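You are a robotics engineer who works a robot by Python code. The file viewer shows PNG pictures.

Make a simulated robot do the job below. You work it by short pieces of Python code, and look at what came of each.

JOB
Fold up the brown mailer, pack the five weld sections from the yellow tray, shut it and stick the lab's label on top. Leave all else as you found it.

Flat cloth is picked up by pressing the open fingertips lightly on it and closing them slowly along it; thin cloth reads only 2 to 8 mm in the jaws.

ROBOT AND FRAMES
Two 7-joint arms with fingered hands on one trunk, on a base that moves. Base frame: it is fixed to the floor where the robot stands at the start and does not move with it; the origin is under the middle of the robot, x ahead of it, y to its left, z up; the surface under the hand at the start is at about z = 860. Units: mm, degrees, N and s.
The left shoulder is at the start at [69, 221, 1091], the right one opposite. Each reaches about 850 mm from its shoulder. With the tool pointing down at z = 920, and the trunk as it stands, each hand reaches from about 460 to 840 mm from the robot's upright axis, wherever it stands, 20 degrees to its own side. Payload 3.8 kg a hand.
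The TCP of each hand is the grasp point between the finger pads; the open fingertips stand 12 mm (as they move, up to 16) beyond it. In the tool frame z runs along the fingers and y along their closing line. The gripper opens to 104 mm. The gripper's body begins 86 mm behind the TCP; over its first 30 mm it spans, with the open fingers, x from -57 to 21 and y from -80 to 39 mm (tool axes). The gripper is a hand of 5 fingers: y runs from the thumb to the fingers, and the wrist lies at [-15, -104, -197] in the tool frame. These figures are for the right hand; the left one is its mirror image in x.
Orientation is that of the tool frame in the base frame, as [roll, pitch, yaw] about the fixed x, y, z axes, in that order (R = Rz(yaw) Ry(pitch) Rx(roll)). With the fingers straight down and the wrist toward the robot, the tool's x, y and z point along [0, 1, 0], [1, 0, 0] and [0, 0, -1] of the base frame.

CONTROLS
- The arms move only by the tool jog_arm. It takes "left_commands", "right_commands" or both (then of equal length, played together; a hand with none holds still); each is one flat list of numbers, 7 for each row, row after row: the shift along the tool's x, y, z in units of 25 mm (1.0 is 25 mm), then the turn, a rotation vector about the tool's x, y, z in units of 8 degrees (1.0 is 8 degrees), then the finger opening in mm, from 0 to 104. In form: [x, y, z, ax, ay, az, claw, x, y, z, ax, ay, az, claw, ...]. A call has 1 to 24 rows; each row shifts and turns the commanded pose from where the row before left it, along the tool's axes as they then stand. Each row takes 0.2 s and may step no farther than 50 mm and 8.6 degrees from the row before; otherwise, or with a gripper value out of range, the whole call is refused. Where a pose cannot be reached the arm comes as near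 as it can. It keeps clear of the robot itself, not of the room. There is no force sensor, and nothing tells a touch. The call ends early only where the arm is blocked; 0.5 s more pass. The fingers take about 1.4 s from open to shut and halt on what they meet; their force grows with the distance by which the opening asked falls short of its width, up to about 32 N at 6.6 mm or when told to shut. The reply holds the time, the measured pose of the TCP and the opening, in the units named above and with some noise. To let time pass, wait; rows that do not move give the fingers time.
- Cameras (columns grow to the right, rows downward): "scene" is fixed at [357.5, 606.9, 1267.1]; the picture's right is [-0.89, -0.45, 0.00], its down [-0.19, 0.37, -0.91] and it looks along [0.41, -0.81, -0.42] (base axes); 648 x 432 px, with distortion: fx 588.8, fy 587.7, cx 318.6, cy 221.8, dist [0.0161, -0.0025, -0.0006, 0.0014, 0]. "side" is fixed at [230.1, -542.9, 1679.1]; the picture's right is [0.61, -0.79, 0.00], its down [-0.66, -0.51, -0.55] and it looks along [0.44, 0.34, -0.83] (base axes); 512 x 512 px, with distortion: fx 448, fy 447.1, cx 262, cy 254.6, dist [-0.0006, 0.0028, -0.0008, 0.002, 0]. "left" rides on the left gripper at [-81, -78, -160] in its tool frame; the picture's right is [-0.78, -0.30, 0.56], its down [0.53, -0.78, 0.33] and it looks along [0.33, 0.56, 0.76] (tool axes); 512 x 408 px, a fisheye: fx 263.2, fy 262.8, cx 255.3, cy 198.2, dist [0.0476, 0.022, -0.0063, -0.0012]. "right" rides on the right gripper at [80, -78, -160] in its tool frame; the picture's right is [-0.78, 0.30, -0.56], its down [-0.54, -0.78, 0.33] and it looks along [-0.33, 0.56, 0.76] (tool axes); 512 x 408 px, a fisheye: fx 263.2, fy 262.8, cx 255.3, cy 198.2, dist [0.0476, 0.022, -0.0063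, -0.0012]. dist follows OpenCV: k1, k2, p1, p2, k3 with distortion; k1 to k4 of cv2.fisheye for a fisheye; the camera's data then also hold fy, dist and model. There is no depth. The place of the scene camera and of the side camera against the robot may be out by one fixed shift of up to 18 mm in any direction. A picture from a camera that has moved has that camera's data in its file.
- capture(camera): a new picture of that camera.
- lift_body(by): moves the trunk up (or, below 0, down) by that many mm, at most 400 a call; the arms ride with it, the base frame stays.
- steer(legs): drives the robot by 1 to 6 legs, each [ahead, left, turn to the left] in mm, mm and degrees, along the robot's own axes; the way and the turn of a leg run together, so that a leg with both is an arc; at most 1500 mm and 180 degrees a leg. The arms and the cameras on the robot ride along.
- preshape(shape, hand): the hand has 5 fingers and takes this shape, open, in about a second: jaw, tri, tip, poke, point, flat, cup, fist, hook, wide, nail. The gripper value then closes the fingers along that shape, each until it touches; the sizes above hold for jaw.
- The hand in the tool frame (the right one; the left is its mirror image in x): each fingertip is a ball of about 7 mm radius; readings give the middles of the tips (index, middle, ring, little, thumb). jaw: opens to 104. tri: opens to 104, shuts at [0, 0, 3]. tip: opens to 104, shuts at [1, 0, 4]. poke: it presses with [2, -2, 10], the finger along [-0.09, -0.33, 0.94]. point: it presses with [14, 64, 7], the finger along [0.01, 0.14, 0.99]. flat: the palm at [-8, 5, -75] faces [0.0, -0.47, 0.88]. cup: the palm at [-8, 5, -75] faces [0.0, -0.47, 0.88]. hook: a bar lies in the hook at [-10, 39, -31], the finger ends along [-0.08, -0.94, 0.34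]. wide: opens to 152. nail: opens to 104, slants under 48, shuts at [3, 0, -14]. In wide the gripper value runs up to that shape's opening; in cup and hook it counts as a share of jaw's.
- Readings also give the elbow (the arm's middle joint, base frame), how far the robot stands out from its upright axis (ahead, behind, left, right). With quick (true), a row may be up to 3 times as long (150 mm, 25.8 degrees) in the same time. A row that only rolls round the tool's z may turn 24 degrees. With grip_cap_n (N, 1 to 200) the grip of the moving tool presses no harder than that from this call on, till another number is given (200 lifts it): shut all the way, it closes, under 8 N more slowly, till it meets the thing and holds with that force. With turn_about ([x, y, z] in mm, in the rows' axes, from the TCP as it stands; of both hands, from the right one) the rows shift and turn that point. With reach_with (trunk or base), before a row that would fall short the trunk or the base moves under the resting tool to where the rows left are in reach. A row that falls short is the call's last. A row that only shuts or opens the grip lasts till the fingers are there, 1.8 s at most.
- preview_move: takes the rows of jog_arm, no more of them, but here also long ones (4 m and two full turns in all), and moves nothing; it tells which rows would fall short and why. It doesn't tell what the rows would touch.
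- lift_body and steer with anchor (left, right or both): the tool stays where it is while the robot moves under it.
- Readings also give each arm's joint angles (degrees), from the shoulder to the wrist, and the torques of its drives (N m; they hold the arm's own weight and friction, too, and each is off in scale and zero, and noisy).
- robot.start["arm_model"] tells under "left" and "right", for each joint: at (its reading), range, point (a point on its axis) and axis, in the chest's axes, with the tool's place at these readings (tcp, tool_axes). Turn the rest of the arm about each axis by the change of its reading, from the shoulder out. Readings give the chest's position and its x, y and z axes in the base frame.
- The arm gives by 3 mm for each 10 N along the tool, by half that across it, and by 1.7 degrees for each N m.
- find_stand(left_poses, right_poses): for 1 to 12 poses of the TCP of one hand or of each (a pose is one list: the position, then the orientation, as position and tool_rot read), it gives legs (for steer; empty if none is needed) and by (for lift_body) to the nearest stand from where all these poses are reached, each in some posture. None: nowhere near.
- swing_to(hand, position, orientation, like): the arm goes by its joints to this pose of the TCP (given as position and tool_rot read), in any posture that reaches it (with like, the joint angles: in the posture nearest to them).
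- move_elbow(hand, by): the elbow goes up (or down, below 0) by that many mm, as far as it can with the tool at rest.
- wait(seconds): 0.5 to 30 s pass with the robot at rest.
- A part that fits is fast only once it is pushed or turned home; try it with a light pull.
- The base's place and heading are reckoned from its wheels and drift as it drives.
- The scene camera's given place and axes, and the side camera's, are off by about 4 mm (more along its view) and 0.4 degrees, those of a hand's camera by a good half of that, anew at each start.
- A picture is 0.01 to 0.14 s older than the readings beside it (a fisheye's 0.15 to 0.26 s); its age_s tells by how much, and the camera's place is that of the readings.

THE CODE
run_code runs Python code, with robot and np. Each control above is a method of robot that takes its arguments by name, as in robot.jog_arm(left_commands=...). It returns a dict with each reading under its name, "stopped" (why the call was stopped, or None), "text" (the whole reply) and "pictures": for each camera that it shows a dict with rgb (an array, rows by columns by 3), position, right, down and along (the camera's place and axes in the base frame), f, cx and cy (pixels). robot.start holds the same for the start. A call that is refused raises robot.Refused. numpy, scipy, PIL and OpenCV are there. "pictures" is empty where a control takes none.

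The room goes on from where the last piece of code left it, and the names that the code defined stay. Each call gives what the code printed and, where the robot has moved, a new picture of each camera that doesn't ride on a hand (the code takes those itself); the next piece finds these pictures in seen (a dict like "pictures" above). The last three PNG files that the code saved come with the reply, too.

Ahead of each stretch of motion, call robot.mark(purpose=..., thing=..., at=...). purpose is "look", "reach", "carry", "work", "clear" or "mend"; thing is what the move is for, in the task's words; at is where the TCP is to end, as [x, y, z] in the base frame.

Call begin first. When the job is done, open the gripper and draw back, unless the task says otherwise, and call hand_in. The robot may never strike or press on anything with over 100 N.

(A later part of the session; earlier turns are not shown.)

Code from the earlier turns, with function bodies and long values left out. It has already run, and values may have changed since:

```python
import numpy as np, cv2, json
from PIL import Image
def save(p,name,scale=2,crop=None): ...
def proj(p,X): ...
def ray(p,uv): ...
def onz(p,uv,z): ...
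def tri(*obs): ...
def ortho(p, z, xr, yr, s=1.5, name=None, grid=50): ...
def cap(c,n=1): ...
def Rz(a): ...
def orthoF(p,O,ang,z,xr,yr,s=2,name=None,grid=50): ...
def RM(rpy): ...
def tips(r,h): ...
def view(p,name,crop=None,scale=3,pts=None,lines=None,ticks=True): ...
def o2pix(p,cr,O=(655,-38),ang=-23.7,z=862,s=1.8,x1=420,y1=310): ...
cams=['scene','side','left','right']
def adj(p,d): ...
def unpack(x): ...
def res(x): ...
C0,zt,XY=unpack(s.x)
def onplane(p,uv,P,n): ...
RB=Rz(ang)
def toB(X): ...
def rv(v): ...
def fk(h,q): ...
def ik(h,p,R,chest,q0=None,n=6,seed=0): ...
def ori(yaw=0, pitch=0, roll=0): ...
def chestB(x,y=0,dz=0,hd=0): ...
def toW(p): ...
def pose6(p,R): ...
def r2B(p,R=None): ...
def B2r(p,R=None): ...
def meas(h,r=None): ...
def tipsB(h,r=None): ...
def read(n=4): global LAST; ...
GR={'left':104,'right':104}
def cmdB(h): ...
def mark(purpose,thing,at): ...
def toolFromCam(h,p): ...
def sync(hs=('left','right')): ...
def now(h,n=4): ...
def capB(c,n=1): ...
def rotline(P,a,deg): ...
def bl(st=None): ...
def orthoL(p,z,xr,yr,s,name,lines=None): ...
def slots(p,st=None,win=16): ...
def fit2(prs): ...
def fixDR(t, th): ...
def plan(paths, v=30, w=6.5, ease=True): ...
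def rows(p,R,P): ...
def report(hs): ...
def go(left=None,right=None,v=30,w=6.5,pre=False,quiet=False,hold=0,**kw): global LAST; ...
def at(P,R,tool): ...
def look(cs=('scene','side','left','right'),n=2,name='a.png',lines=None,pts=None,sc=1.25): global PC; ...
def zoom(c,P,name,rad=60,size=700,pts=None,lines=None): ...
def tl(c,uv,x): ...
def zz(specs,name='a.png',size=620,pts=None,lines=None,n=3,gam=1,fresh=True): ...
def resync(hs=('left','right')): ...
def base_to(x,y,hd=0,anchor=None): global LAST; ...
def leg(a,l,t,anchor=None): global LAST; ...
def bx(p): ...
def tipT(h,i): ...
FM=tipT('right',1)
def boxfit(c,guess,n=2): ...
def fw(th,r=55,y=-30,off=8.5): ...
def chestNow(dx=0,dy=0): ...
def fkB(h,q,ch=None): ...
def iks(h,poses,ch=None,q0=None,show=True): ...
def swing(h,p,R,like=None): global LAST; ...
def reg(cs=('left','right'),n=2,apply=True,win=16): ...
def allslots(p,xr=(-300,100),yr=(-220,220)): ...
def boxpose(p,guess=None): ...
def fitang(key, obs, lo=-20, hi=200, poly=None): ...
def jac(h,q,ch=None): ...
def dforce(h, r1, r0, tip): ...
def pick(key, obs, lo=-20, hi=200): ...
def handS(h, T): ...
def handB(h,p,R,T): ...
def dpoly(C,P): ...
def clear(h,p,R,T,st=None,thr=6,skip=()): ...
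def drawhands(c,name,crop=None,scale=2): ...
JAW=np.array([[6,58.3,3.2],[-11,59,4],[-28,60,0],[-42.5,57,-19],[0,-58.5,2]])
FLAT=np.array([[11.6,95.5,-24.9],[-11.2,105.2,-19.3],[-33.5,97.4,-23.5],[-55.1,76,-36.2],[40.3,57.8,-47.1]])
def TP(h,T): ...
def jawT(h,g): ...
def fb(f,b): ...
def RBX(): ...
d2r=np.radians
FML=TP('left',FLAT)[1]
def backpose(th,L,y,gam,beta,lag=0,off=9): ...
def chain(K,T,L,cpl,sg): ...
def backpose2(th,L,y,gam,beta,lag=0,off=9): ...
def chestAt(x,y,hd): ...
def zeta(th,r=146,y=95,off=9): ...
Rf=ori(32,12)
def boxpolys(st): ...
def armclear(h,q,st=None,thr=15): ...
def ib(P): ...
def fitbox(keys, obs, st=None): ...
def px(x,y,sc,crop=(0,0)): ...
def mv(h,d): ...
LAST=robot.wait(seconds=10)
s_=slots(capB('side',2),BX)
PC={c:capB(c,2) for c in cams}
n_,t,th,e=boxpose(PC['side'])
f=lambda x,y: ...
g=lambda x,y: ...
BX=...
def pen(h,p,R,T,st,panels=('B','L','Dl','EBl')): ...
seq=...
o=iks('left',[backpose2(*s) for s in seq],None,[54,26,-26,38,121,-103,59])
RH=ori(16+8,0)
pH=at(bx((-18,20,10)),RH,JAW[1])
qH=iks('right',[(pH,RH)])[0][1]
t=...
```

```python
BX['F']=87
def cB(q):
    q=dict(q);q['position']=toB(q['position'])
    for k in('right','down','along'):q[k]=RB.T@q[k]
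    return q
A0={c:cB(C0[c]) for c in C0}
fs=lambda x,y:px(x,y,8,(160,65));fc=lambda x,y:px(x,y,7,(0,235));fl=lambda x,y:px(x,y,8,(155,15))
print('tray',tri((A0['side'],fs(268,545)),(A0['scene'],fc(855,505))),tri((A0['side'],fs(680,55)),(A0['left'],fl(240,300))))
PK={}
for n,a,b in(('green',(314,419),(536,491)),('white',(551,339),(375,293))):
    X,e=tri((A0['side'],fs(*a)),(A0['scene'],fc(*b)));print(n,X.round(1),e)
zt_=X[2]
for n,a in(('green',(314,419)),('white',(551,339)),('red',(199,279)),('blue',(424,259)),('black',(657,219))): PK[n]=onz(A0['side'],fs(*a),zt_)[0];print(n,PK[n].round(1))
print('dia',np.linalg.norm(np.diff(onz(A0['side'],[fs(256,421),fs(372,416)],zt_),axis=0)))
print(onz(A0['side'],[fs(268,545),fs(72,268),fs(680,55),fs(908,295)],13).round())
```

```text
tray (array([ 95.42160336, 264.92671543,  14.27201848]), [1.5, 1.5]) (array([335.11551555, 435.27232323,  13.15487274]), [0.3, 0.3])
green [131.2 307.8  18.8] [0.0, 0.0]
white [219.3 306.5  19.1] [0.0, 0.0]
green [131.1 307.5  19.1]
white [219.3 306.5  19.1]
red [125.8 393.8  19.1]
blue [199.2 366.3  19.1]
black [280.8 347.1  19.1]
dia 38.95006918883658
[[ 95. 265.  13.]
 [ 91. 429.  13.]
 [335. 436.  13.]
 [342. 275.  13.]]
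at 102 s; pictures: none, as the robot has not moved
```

```python
def ground(C):
    on=C[:,0]>-178-.04*C[:,1];d=np.where(on,C[:,2],np.hypot(np.maximum(C[:,2],0),C[:,0]+178+.04*C[:,1]))
    e=np.maximum(np.abs(C[:,:2]-[216,351])-[130,90],0);d=np.minimum(d,np.hypot(np.linalg.norm(e,axis=1),np.maximum(C[:,2]-15,0)))
    for k,v in PK.items(): d=np.minimum(d,np.hypot(np.maximum(np.linalg.norm(C[:,:2]-v[:2],axis=1)-20,0),np.maximum(C[:,2]-19,0)))
    return d
def clear(h,p,R,T,st=None,thr=6,skip=()):
    N,C,r=handB(h,p,R,T);out={};st=dict(BX if st is None else st,zs=1.5)
    for k,P in boxpolys(st).items():
        if k[0]=='s' or k in skip: continue
        d=dpoly(C,P)-r-1.5
        for i in np.nonzero(d<thr)[0]: out[(N[i],k)]=min(out.get((N[i],k),99),d[i])
    d=ground(C)-r
    for i in np.nonzero(d<thr)[0]: out[(N[i],'table')]=min(out.get((N[i],'table'),99),d[i])
    return ' '.join('%s/%s:%.0f'%(a,b,v) for (a,b),v in sorted(out.items(),key=lambda x:x[1]))
seq=[(14,106,200,5,-16,0,13),(14,106,160,5,-15,0,14),(15,105,125,6,-14,0,14),(25,98,100,12,-9,2,11),(40,85,85,20,0,5,9),(55,72,72,24,8,8,9),(90,70,65,25,14,8,9),(115,70,65,22,16,8,9),(132,70,65,18,20,8,9)]
for stn in((-600,60,-25),(-590,90,-25),(-610,100,-30)):
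    o=iks('left',[backpose2(*s) for s in seq],chestAt(*stn),[54,26,-26,38,121,-103,59],False);print(stn,[round(e) for e,q in o],[int(q[3]) for e,q in o],[int(q[5]) for e,q in o],[int(fkB('left',q,chestAt(*stn))[2][3][2]) for e,q in o])
    print('  R',iks('right',[(pH,RH)],chestAt(*stn),None,False))
for s in seq:
    st=dict(BX,B=s[0]);p,R=backpose2(*s);print(s[0],pen('left',p,R,TP('left',FLAT),st),'||',clear('left',p,R,TP('left',FLAT),st,7,('B','L','Dl','EBl')),ib(p+TP('left',FLAT)@R.T).round()[:,2])
```

```text
(-600, 60, -25) [0, 0, 0, 0, 0, 0, 0, 0, 0] [59, 60, 61, 58, 52, 54, 84, 103, 110] [-89, -85, -84, -89, -98, -103, -94, -86, -83] [130, 121, 117, 122, 140, 145, 133, 115, 110]
  R [(np.float64(0.00019114898205479372), array([ 66.87673317,  16.27081179, -80.37647507, 103.08379058,
        41.50504777, -66.33904314,  37.22947843]))]
(-590, 90, -25) [0, 0, 0, 0, 0, 0, 0, 0, 0] [67, 68, 68, 65, 60, 61, 88, 107, 113] [-83, -80, -78, -84, -93, -98, -90, -82, -79] [121, 113, 108, 112, 128, 132, 126, 113, 110]
  R [(np.float64(0.0001606818235562212), array([ 66.87400178,  22.19326912, -79.97449671, 107.10648544,
        43.1750652 , -65.08230167,  35.78837648]))]
(-610, 100, -30) [0, 0, 0, 0, 0, 0, 0, 0, 0] [66, 67, 66, 63, 58, 59, 87, 106, 112] [-85, -82, -80, -86, -94, -99, -91, -83, -80] [118, 111, 107, 112, 131, 136, 126, 111, 107]
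  R [(np.float64(0.0008428279003884595), array([ 67.95493564,  15.04564385, -79.71473269,  98.22744089,
        46.69450169, -62.75290698,  28.73194895]))]
14  || ring3/table:6 [24. 15. 13. 17. 48.]
14 Dl:index3 -0 | EBl:little3 5 || ring3/table:5 middle3/table:7 [23. 14. 12. 16. 47.]
15 Dl:thumb2 20 | EBl:little2 13 || ring3/table:6 [25. 15. 13. 16. 48.]
25 B:ring3 2 | L:index3 1 | Dl:thumb2 25 | EBl:little1 16 ||  [45. 33. 28. 27. 71.]
40 B:ring2 4 | L:middle2 1 | Dl:thumb1 16 | EBl:little1 9 ||  [65. 49. 40. 36. 94.]
55 B:little3 4 | L:middle3 -2 | Dl:thumb1 0 | EBl:little3 4 ||  [ 74.  55.  44.  37. 108.]
90 B:ring3 1 | EBl:little3 -1 ||  [ 97.  72.  56.  47. 141.]
115 B:ring3 1 | EBl:little3 -3 ||  [ 93.  69.  53.  44. 137.]
132 B:ring3 1 ||  [ 82.  60.  46.  39. 121.]
at 102 s; pictures: none, as the robot has not moved
```

```python
def shape(h,s):
    global LAST
    LAST=robot.preshape(shape=s,hand=h);GR[h]=152 if s=='wide' else 104
mark('reach','brown mailer back wall',backpose2(*seq[0])[0])
go(left=[(mv('left',(0,0,45)),),(bx((20,170,150)),ori(-65,-5))],right=[(at(bx((-150,40,85)),Rf,FM),Rf),(at(bx((-85,25,150)),RH,JAW[1]),RH)],quiet=True)
shape('right','jaw');shape('left','flat')
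base_to(-600,60,-25);resync()
PC={c:capB(c,2) for c in cams}
for c in PC: print(c,boxpose(PC[c]))
print(LAST['left_fingertips']);report(['left','right'])
view(PC['side'],'b.png',(20,90,320,370),2.5,None,bl())
```

```text
base None [-596.7   61.     0. ] -24.9
resync diff right [-2.5 -0.1 -0.5]
scene None
side None
left (2, array([-77.1,  -4.4]), np.float64(16.39), np.float64(1.1))
right None
[[-12.1, 96.8, -24.3], [10.6, 105.3, -19.2], [31.4, 96.8, -23.9], [55.1, 76.3, -36.6], [-40.7, 56.6, -46.0]]
left pos [-57.  181.8 150.6] err [ 0.3  0.1 -0.1] [ 0.  -0.1  0.1] grip 0.0 q [ 20  65   6 114  83 -87 -16] elb [-300.  460.  211.]
   tips [[-27.0, 87.0, 165.9], [-3.0, 89.2, 160.3], [12.5, 105.2, 165.8], [25.9, 132.6, 180.5], [-69.0, 109.6, 191.0]]
right pos [-177.     0.7  154.8] err [1.2 0.5 0.3] [ 0.  -0.1  0.1] grip 100.0 q [ 80  17 -71 112  56 -80  40] elb [-423. -326.  254.]
   tips [[-126.2, 29.5, 152.1], [-118.1, 14.5, 150.7], [-111.0, 0.1, 154.7], [-109.0, -16.6, 174.1], [-231.0, -23.0, 153.3]]
at 108 s; pictures: scene, side, b.png
```

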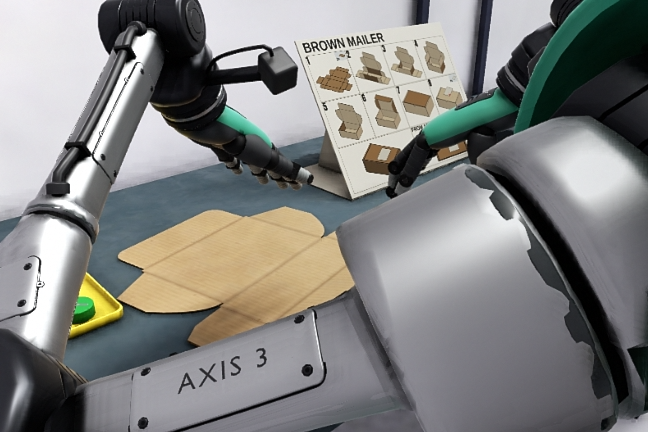

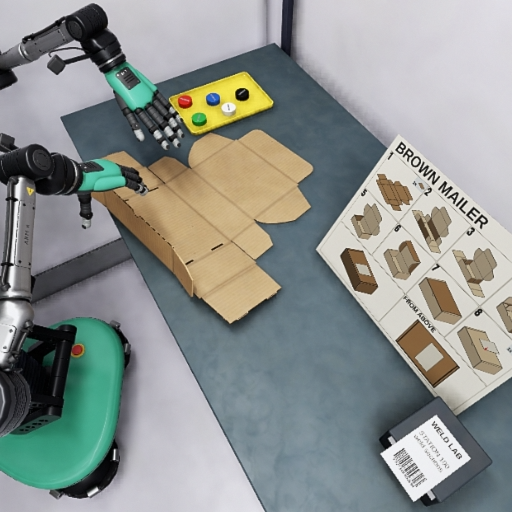

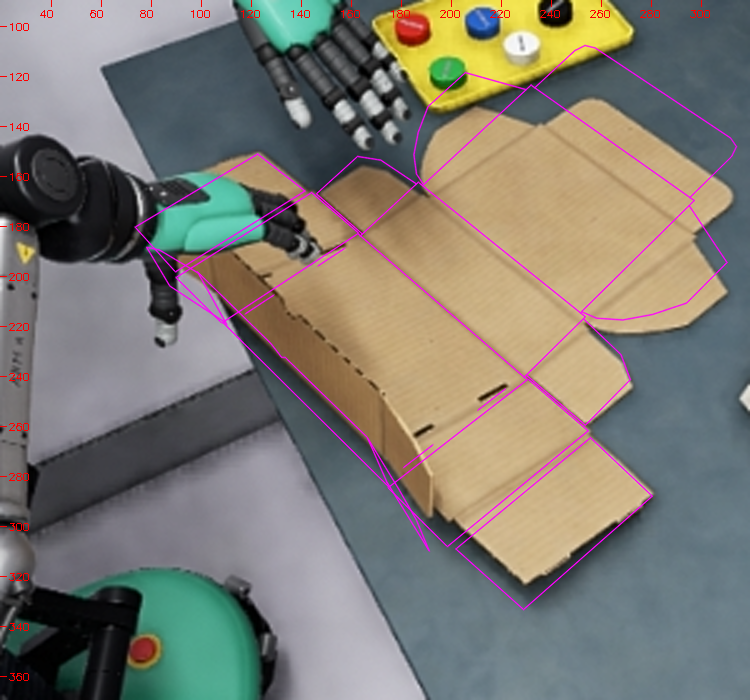

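```python
pe,Re=backpose2(*seq[0])
Rmid=RBX()@fb([.15,-.95,-.3],[1,0,0])
pathL=[(at(bx((150,200,140)),Rmid,FML),Rmid,104),(pe+RBX()@[0,12,50],Re,104)]
pathR=[(at(bx((8,30,75)),RH,JAW[1]),RH),(at(bx((3,30,36)),RH,JAW[1]),RH),(at(bx((-14,30,14)),RH,JAW[1]),RH)]
go(left=pathL,pre=True)
P_=plan({'left':pathL})['left'];print([clear('left',p,R,TP('left',FLAT),None,15) for p,R,g in P_])
```

```text
27 rows; every row is in reach
left fingertips at the last pose, as now bent (base frame): [[826.0, 213.0, 935.0], [803.0, 208.0, 924.0], [784.0, 221.0, 923.0], [764.0, 247.0, 928.0], [857.0, 249.0, 960.0]]
['', '', '', '', '', '', '', '', '', '', '', '', '', '', '', '', '', '', '', '', '', '', '', '', '', '', '']
at 108 s; pictures: scene, side
```

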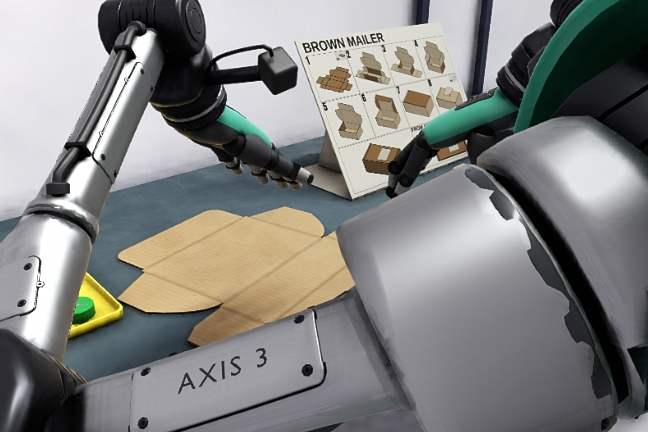

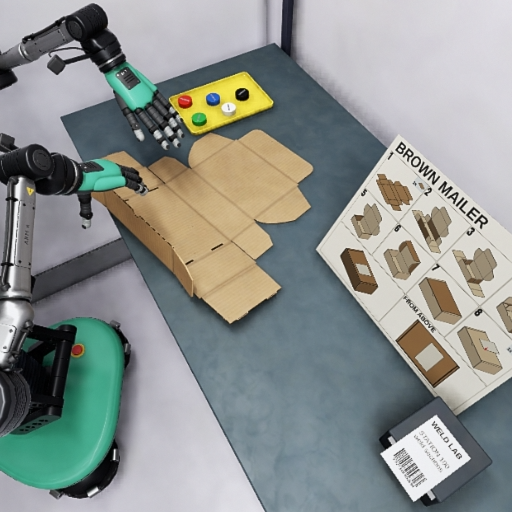

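```python
mark('reach','brown mailer back wall',pe)
go(left=[pathL[0],pathL[1],None,None],right=[pathR[0],None,pathR[1],pathR[2]],v=22)
resync()
PC={c:capB(c,2) for c in cams}
for c in PC: print(c,boxpose(PC[c]))
view(PC['side'],'b.png',(60,60,330,350),3,tipsB('left'),bl());view(PC['right'],'a.png',None,1.6,None,bl());view(PC['left'],'c.png',None,1.6,None,bl())
```

```text
left pos [ 19.8 304.3 160.1] err [ 3.2  1.  -0.8] [ 0.1 -0.  -0. ] grip 0.0 q [  6  47  29  67 128 -90  79] elb [-349.  435.  134.]
   tips [[60.4, 274.5, 73.1], [41.4, 261.6, 63.8], [18.9, 266.2, 62.8], [-10.1, 283.3, 66.0], [75.1, 319.8, 99.3]]
right pos [-159.7   18.3   17.5] err [ 1.1  1.8 -0.5] [-0.1 -0.1 -0.3] grip 100.0 q [ 70  15 -83 103  42 -66  41] elb [-432. -312.  195.]
   tips [[-108.9, 47.1, 14.8], [-100.8, 32.1, 13.4], [-93.7, 17.8, 17.4], [-91.7, 1.1, 36.8], [-213.7, -5.3, 16.0]]
scene None
side (3, array([-79.9,   6.9]), np.float64(16.04), np.float64(0.8))
left None
right None
at 115 s; pictures: scene, side, b.png, a.png, c.png
```

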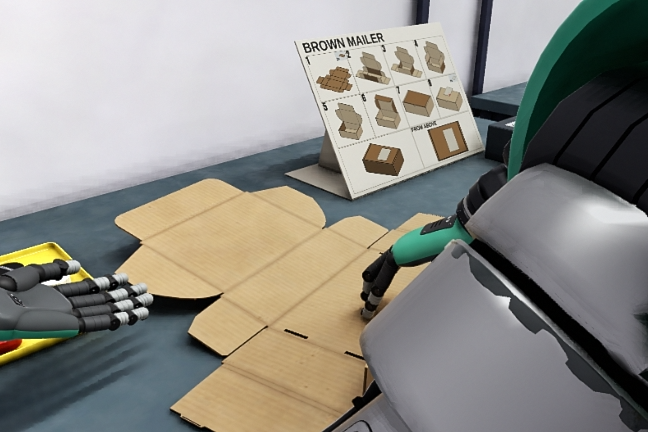

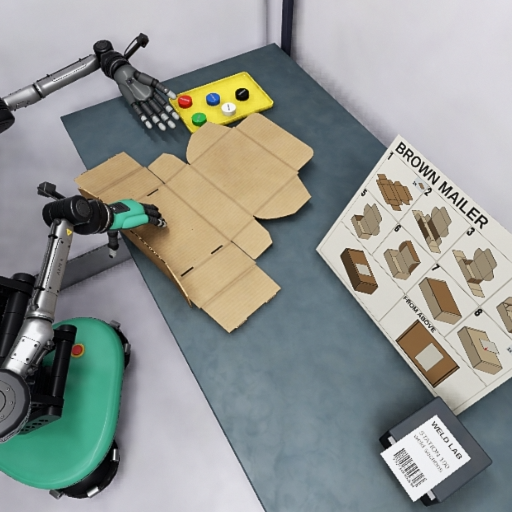

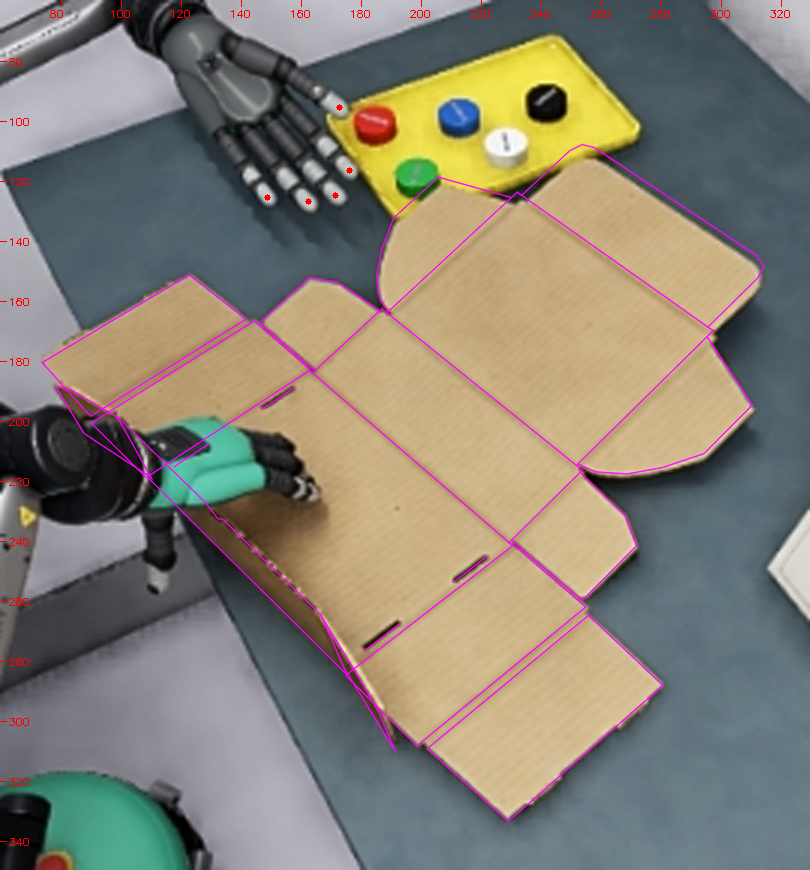

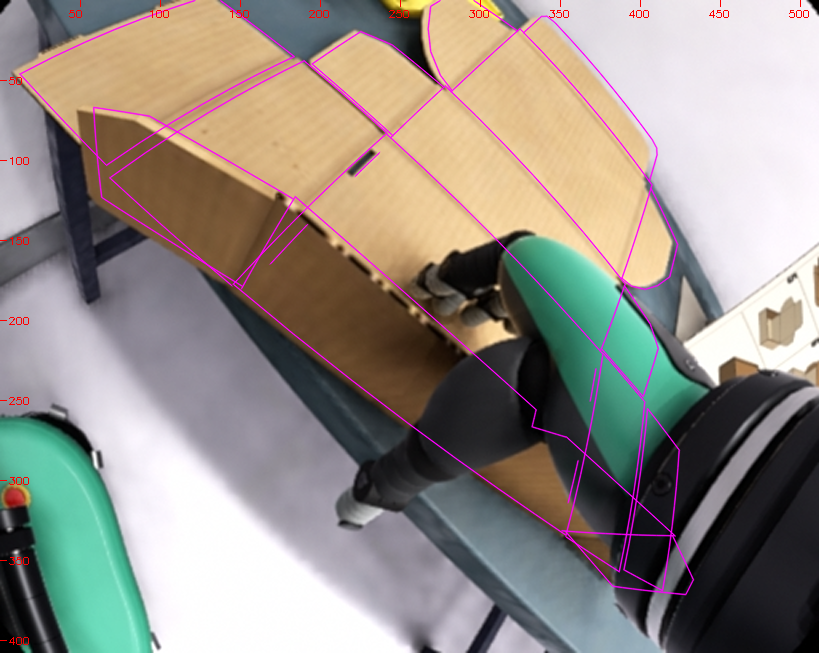

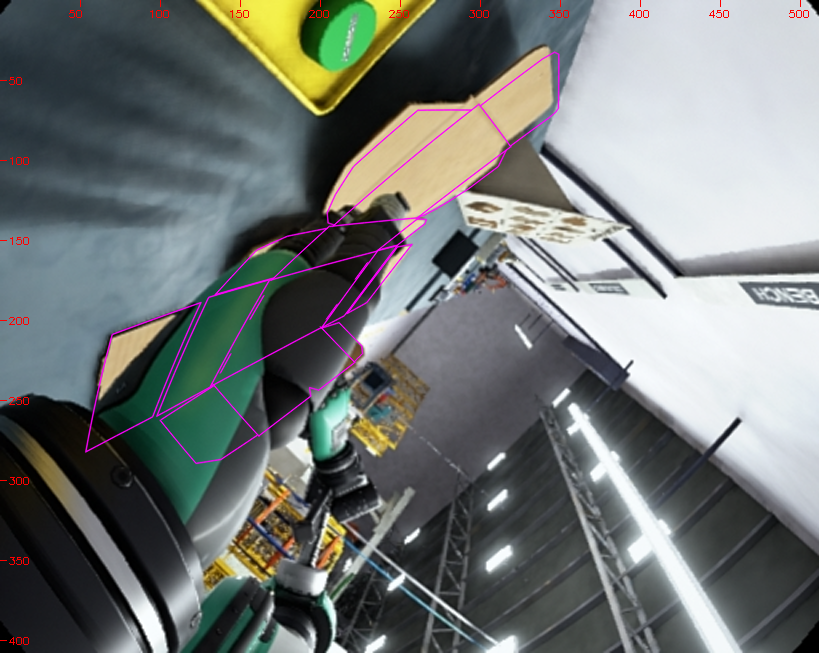

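```python
r0=LAST
mark('work','brown mailer back wall',backpose2(*seq[4])[0])
seq=[(14,106,200,5,-16,0,13),(14,106,160,5,-15,0,14),(15,105,130,6,-14,7,13),(25,98,105,12,-9,11,11),(40,85,85,20,0,11,9),(55,72,72,24,8,10,9),(70,70,68,25,12,8,9),(90,70,65,25,14,8,9),(115,70,65,22,16,8,9),(132,70,65,18,20,8,9)]
go(left=[backpose2(*seq[0])],right=[(at(bx((-18,30,-6)),RH,JAW[1]),RH)],v=16);print(dforce('right',LAST,r0,JAW[1]))
view(capB('side',2),'b.png',(100,60,270,230),4,tipsB('left'),None);view(capB('scene',2),'a.png',(60,230,330,420),3,tipsB('left'),None)
```

```text
left pos [ 17.8 290.6 112.2] err [-2.2 -1.2  1.3] [ 0.1 -0.1  0.1] grip 0.0 q [  8  44  26  62 126 -91  73] elb [-345.  419.  120.]
   tips [[58.5, 260.9, 25.2], [39.6, 247.9, 15.9], [17.1, 252.5, 14.8], [-11.9, 269.5, 18.0], [73.1, 306.2, 51.5]]
right pos [-162.3   16.6    9.7] err [ 2.4  1.3 11.7] [ 1.1 -2.6  0.1] grip 99.8 q [ 68  17 -83 105  38 -63  41] elb [-443. -318.  188.]
   tips [[-111.6, 45.8, 9.7], [-100.8, 32.5, 10.4], [-96.3, 16.5, 12.4], [-95.1, -0.5, 31.6], [-215.9, -7.3, 5.4]]
[ -0.7   0.  -17. ]
at 116 s; pictures: scene, side, b.png, a.png
```

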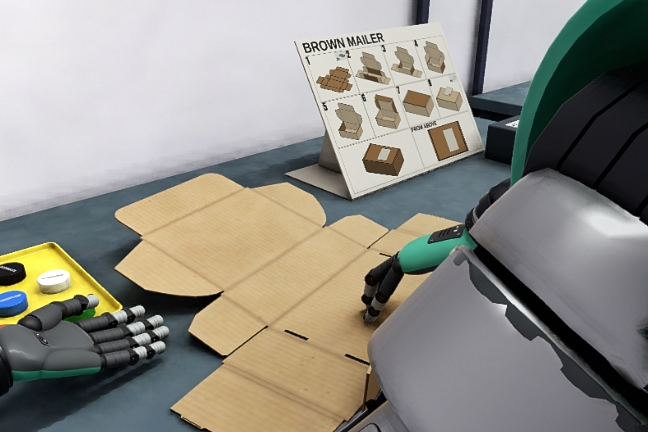

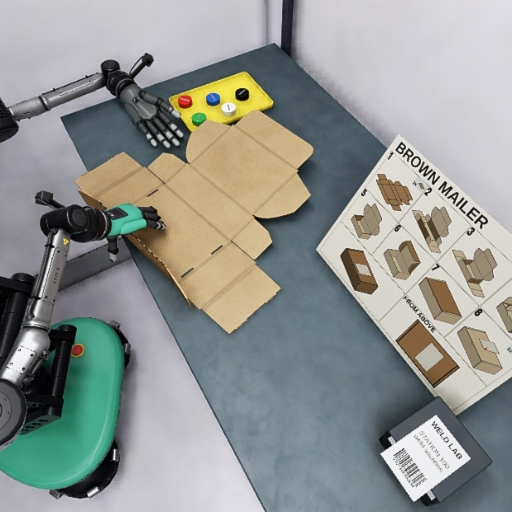

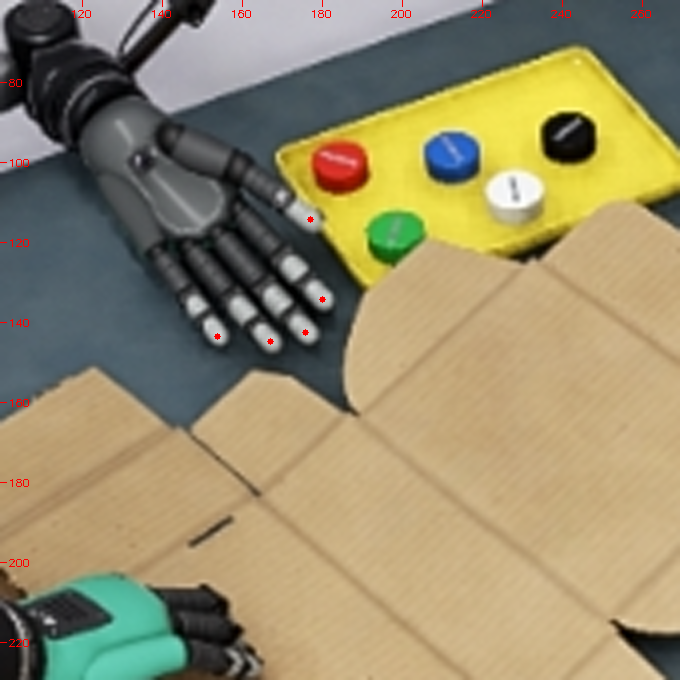

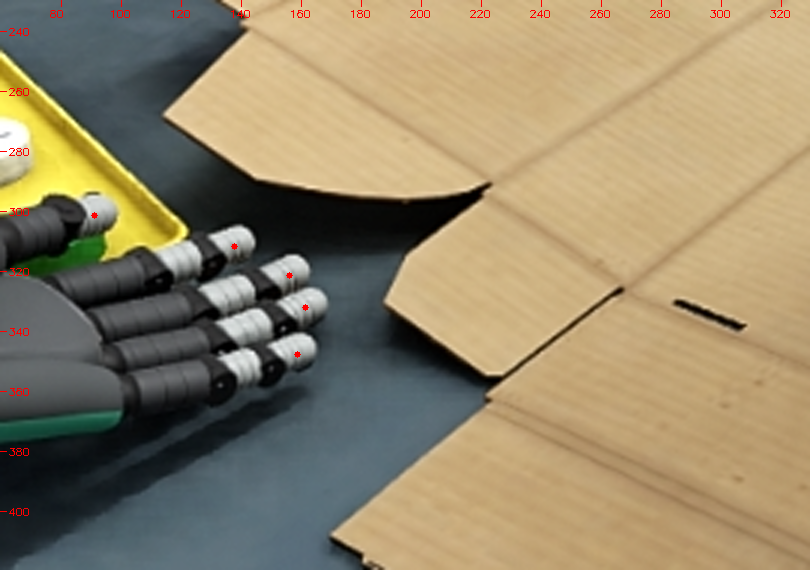

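```python
seq=[(14,106,200,5,-16,0,18),(14,106,146,5,-14,0,18),(24,103,142,8,-7,8,14),(33,98,135,12,0,12,11),(38,88,100,17,2,12,10),(55,72,72,24,8,10,9),(70,70,68,25,12,8,9),(90,70,65,25,14,8,9),(115,70,65,22,16,8,9),(132,70,65,18,20,8,9)]
for s in seq[:6]:
    st=dict(BX,B=s[0]);p,R=backpose2(*s);print(s[0],pen('left',p,R,TP('left',FLAT),st),'||',clear('left',p,R,TP('left',FLAT),st,7,('B','L','Dl','EBl')))
go(left=[backpose2(*s) for s in seq[:4]],v=12,w=4)
PC={c:capB(c,2) for c in cams}
view(PC['side'],'b.png',(100,40,330,270),3.5,None,bl(dict(BX,B=33)));view(PC['scene'],'a.png',(60,100,360,400),2.5)
```

```text
14  || ring3/table:1 middle3/table:3 ring2/table:5 little3/table:5
14 Dl:index2 0 | EBl:little3 4 || ring3/table:1 middle3/table:3 ring2/table:4 little3/table:4 middle2/table:7
24 Dl:index2 -2 | EBl:little3 9 || 
33 Dl:middle2 -2 | EBl:little3 10 || 
38 B:ring3 4 | L:middle3 -2 | Dl:thumb2 1 | EBl:little2 10 || 
55 B:little3 5 | L:middle3 -2 | Dl:thumb1 -0 | EBl:little3 6 || 
left pos [ 16.5 244.4 132. ] err [-1.5  1.7  1.2] [ 0.4 -0.1  0.7] grip 0.0 q [  22   40   18   52  127 -100   65] elb [-305.  382.  120.]
   tips [[62.1, 196.7, 54.9], [44.6, 184.2, 45.0], [20.9, 191.8, 41.7], [-3.3, 214.2, 38.3], [80.8, 241.7, 78.1]]
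at 119 s; pictures: scene, side, b.png, a.png
```

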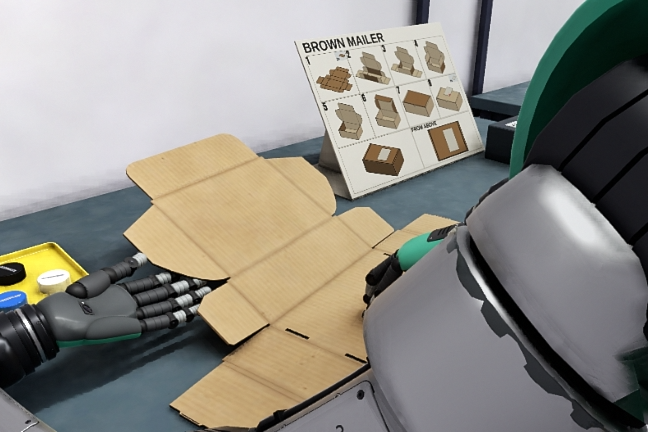

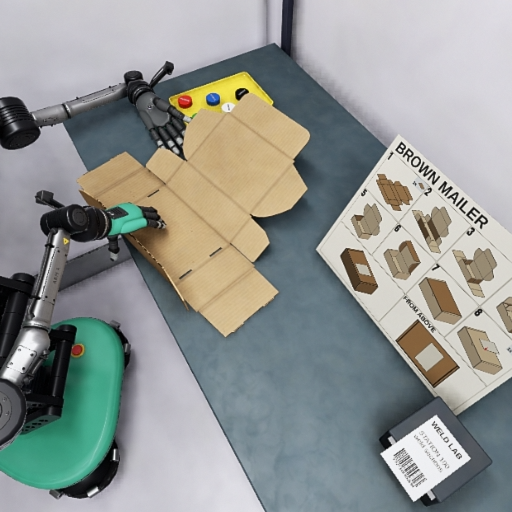

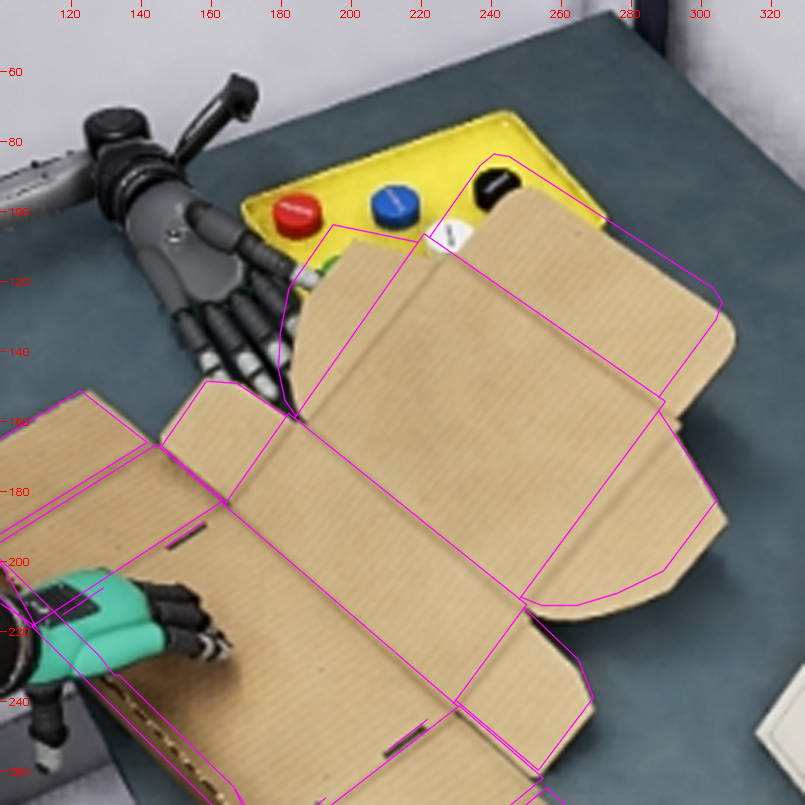

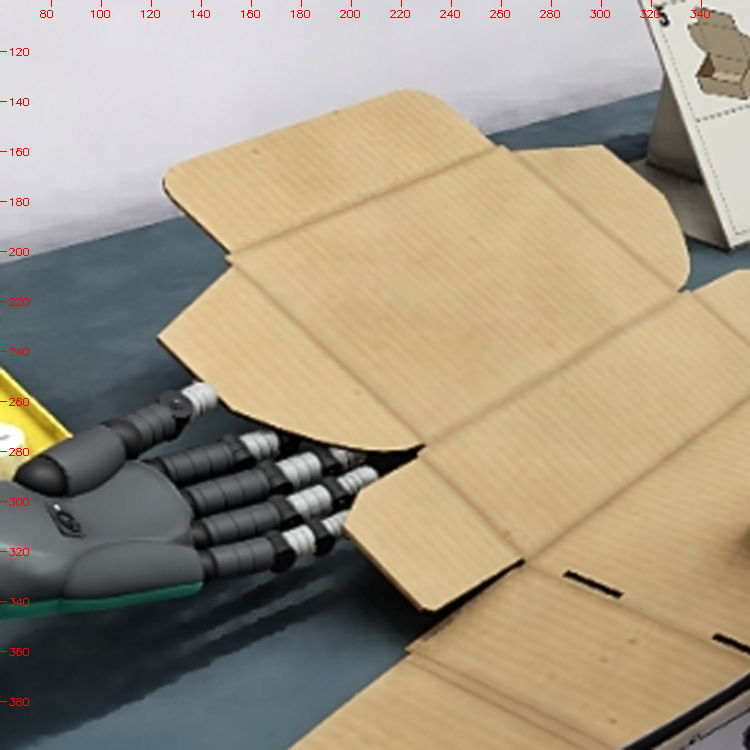

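```python
print(boxpose(PC['side']),boxpose(PC['scene']))
n_,t,th,e=boxpose(PC['side']);BX.update(x=t[0],y=t[1],yaw=th,B=28)
f=lambda x,y:px(x,y,3.5,(100,40));g=lambda x,y:px(x,y,2.5,(60,100))
BX=fitbox(['B','L','Dl','EBl'],[('side',f(727,521),'Dr',5),('side',f(594,708),'EBr',2),('side',f(356,240),'Dl',5),('scene',g(158,339),'Dl',5),('scene',g(228,259),'L',2),('scene',g(425,445),'L',3),('scene',g(345,527),'EBl',2),('scene',g(427,609),'EBl',1)])
T=ib(tipsB('left'));t=d2r(BX['B']);print('L,y,n of tips',np.c_[(T-[78.5,0,1.5])@[np.cos(t),0,np.sin(t)],T[:,1],(T-[78.5,0,1.5])@[-np.sin(t),0,np.cos(t)]].round())
zz([('left',tipsB('left')[4],70),('scene',tipsB('left')[4],30)],size=520)
```

```text
(3, array([-82.6,   3.3]), np.float64(14.71), np.float64(0.2)) None
{'B': 27.9, 'L': -0.9, 'Dl': 1.9, 'EBl': 13.4} res [ 0.1  0.4 -0.2  0.6 -0.4 -0.  -0.6 -0.1 -0.7 -0.3  0.3  0.9 -0.8 -1.
  1.2  1.3]
L,y,n of tips [[123. 150.  -5.]
 [100. 143.  -4.]
 [ 80. 156.   3.]
 [ 63. 184.   8.]
 [160. 189.   2.]]
at 119 s; pictures: a.png
```

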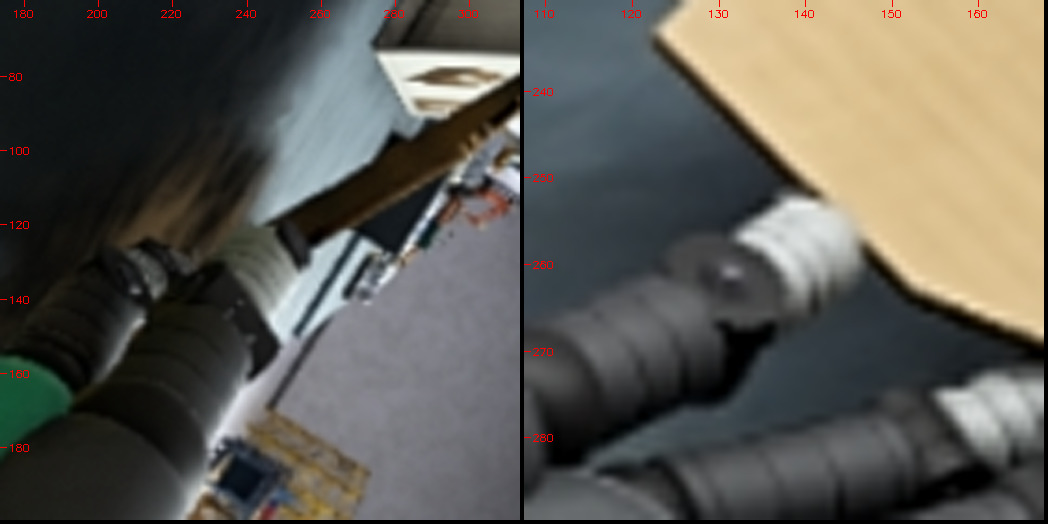

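```python
def Lyn(P,th):
    T=ib(P);t=d2r(th);return np.c_[(T-[78.5,0,1.5])@[np.cos(t),0,np.sin(t)],T[:,1],(T-[78.5,0,1.5])@[-np.sin(t),0,np.cos(t)]].round()
seq=[(34,100,148,13,0,13,9),(48,98,146,20,10,16,6),(52,86,108,22,11,13,8),(60,72,72,24,12,10,9),(75,70,68,25,13,8,9),(90,70,65,25,14,8,9),(115,70,65,22,16,8,9),(132,70,65,18,20,8,9)]
o=iks('left',[backpose2(*s) for s in seq],None,None,False);print([round(e) for e,q in o],[int(q[5]) for e,q in o])
for s in seq[:4]:
    st=dict(BX,B=s[0],L=0,Dl=0,EBl=0);p,R=backpose2(*s);print(s[0],Lyn(p+TP('left',FLAT)@R.T,s[0]).tolist(),'||',clear('left',p,R,TP('left',FLAT),st,12,('B','L','Dl','EBl')))
mark('mend','brown mailer back wall',backpose2(*seq[1])[0])
go(left=[backpose2(*s) for s in seq[:2]],v=12,w=4)
PC={c:capB(c,2) for c in cams}
view(PC['scene'],'a.png',(60,60,380,400),2.2,None,bl(dict(BX,B=45)))
```

```text
[0, 0, 0, 0, 0, 0, 0, 0] [-104, -112, -108, -102, -94, -84, -74, -71]
34 [[124.0, 154.0, -13.0], [100.0, 148.0, -9.0], [81.0, 161.0, -3.0], [67.0, 190.0, 5.0], [163.0, 190.0, -14.0]] || 
48 [[122.0, 148.0, -12.0], [98.0, 146.0, -6.0], [81.0, 163.0, -1.0], [71.0, 194.0, 3.0], [164.0, 178.0, -23.0]] || 
52 [[111.0, 109.0, -14.0], [86.0, 108.0, -8.0], [70.0, 125.0, -4.0], [60.0, 157.0, -2.0], [154.0, 138.0, -23.0]] || 
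60 [[97.0, 72.0, -14.0], [72.0, 72.0, -9.0], [56.0, 90.0, -6.0], [47.0, 121.0, -5.0], [141.0, 99.0, -22.0]] || 
left pos [-2.000e-01  2.471e+02  1.545e+02] err [-1.9  0.   1.4] [ 0.4 -0.3 -0. ] grip 0.0 q [  40   47   -3   35  132 -115   52] elb [-255.  376.  169.]
   tips [[42.9, 189.0, 84.9], [23.1, 181.6, 69.2], [5.6, 195.5, 63.8], [-13.9, 221.7, 60.9], [68.8, 228.2, 110.6]]
at 121 s; pictures: scene, side, a.png
```

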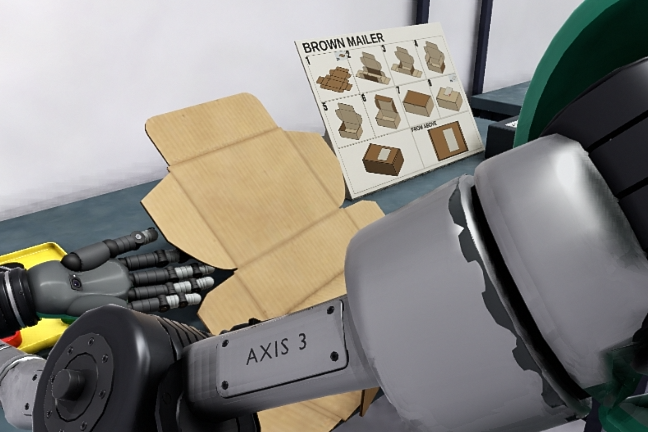

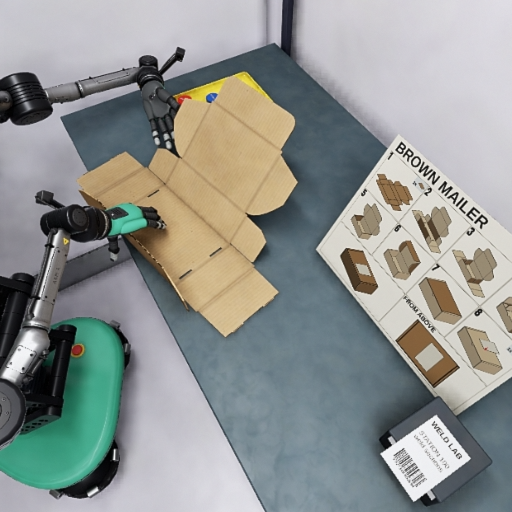

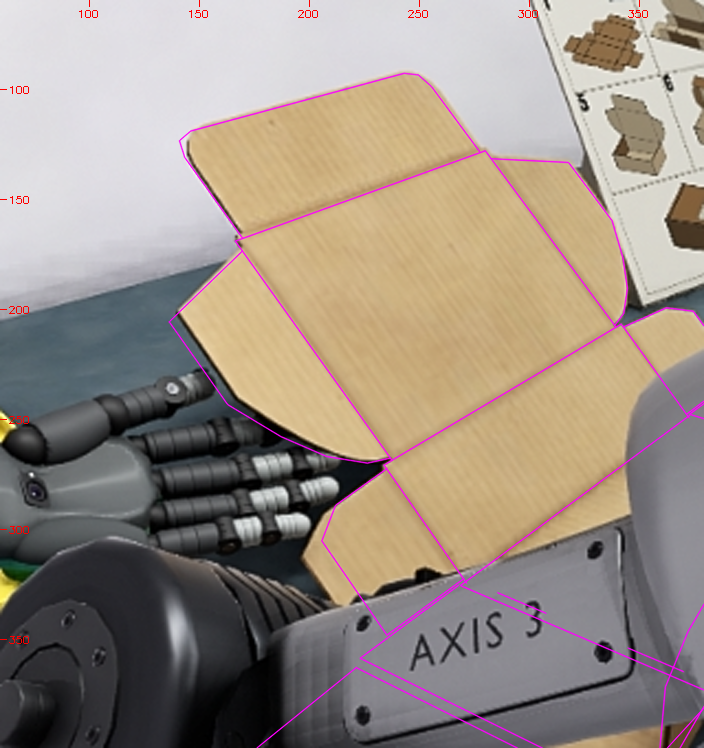

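```python
BX.update(B=45,L=0,Dl=5,EBl=0)
seq=[(46,108,146,16,8,-2,8),(48,104,128,17,9,-1,9),(52,90,100,20,10,2,9),(60,72,72,24,11,5,9),(75,70,68,25,13,7,9),(90,70,65,25,14,8,9),(115,70,65,22,16,8,9),(132,70,65,18,20,8,9)]
for s in seq[:4]:
    st=dict(BX,B=s[0],L=0,Dl=0,EBl=0);p,R=backpose2(*s);print(s[0],Lyn(p+TP('left',FLAT)@R.T,s[0]).tolist(),pen('left',p,R,TP('left',FLAT),st))
go(left=[backpose2(*s) for s in seq],pre=True,v=12,w=4)
go(left=[backpose2(*s) for s in seq[:1]],v=12,w=4)
PC={c:capB(c,2) for c in cams}
view(PC['scene'],'a.png',(80,140,300,360),3,None,bl())
print(Lyn(tipsB('left'),45))
```

```text
46 [[133.0, 151.0, -7.0], [108.0, 146.0, -8.0], [89.0, 161.0, -9.0], [75.0, 190.0, -10.0], [172.0, 185.0, -8.0]] Dl:thumb2 1
48 [[129.0, 132.0, -9.0], [104.0, 128.0, -9.0], [85.0, 143.0, -9.0], [72.0, 173.0, -11.0], [169.0, 166.0, -11.0]] Dl:middle3 -1 | EBl:little3 -3
52 [[115.0, 103.0, -10.0], [90.0, 100.0, -9.0], [72.0, 116.0, -8.0], [61.0, 147.0, -9.0], [157.0, 134.0, -14.0]] B:ring3 0 | L:middle3 -1 | Dl:middle3 -2 | EBl:ring3 -1
60 [[97.0, 73.0, -12.0], [72.0, 72.0, -9.0], [56.0, 89.0, -8.0], [46.0, 121.0, -8.0], [141.0, 100.0, -17.0]] B:ring3 1 | L:middle3 -3 | EBl:little3 0
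30 rows; every row is in reach
left fingertips at the last pose, as now bent (base frame): [[626.0, 79.0, 942.0], [639.0, 75.0, 921.0], [650.0, 91.0, 908.0], [662.0, 120.0, 898.0], [613.0, 113.0, 981.0]]
left pos [-13.5 252.8 143.3] err [-1.8  0.1  0.1] [0.3 0.1 0.3] grip 0.0 q [  38   46    0   36  130 -115   36] elb [-257.  379.  168.]
   tips [[48.5, 193.3, 91.4], [32.5, 185.4, 74.1], [18.1, 196.9, 60.8], [-0.8, 222.6, 51.2], [65.4, 235.0, 120.6]]
[[132. 150.  -5.]
 [107. 147.  -5.]
 [ 90. 162.  -6.]
 [ 75. 191.  -5.]
 [172. 186.  -3.]]
at 123 s; pictures: scene, side, a.png
```

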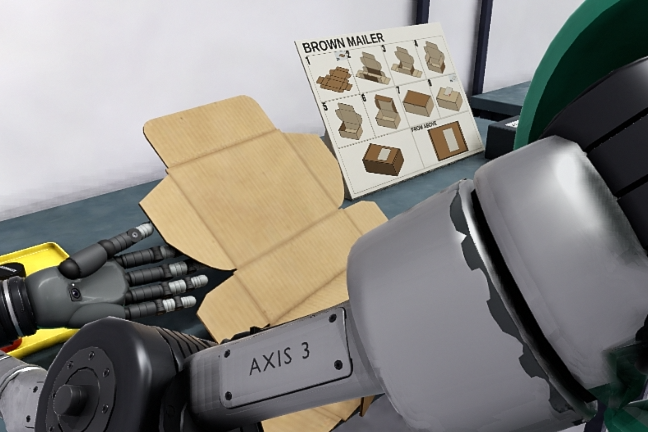

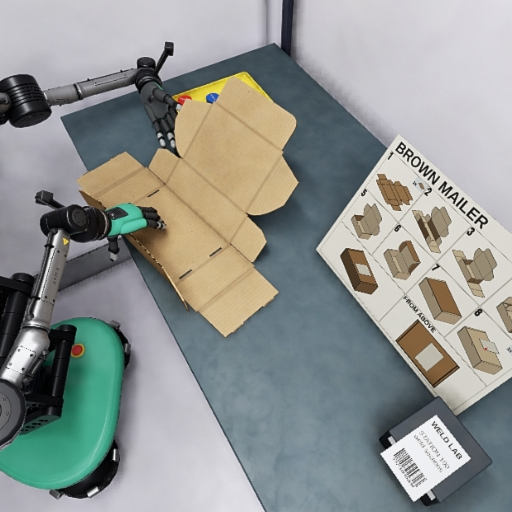

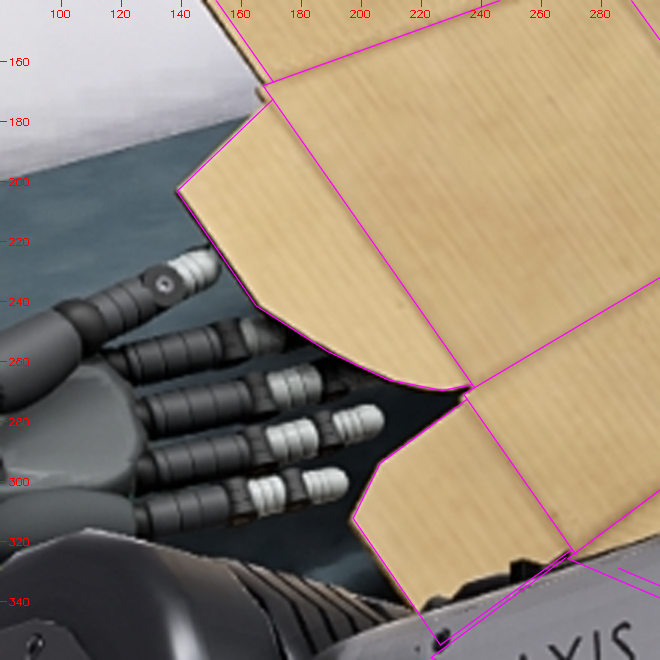

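```python
seq=[(46,104,126,17,10,0,8),(50,90,100,20,11,2,9),(58,72,72,24,11,5,9),(75,70,68,25,13,7,9)]
mark('work','brown mailer back wall',backpose2(*seq[-1])[0])
go(right=[(at(bx((-18,30,-12)),RH,JAW[1]),RH)],quiet=True,v=8);print(dforce('right',LAST,r0,JAW[1]))
go(left=[backpose2(*s) for s in seq],v=10,w=4);report(['right'])
PC={c:capB(c,2) for c in cams}
print(boxpose(PC['side']))
view(PC['side'],'b.png',(60,40,330,350),2.6,None,bl(dict(BX,B=73,Dl=0)));view(PC['right'],'a.png',None,1.4,None,bl(dict(BX,B=73,Dl=0)))
```

```text
[ -1.3   0.5 -26.6]
left pos [-57.8 154.2 136.6] err [-0.8  0.1  1.3] [ 0.4 -0.4  0.7] grip 0.0 q [ 26  52  -7  70 128 -96  33] elb [-289.  409.  157.]
   tips [[11.3, 99.2, 91.3], [2.3, 96.3, 69.0], [-7.9, 112.0, 54.8], [-18.2, 142.7, 45.5], [22.7, 130.4, 133.1]]
right pos [-162.7   16.8    8.6] err [ 3.3  3.  16.6] [ 1.6 -4.2  0.2] grip 100.1 q [ 67  18 -83 106  36 -62  42] elb [-445. -319.  183.]
   tips [[-112.0, 46.0, 10.3], [-103.6, 31.1, 9.4], [-96.8, 16.6, 13.2], [-96.1, -0.6, 32.2], [-216.2, -7.1, 2.6]]
(3, array([-82.6,   3.3]), np.float64(14.69), np.float64(0.2))
at 127 s; pictures: scene, side, b.png, a.png
```

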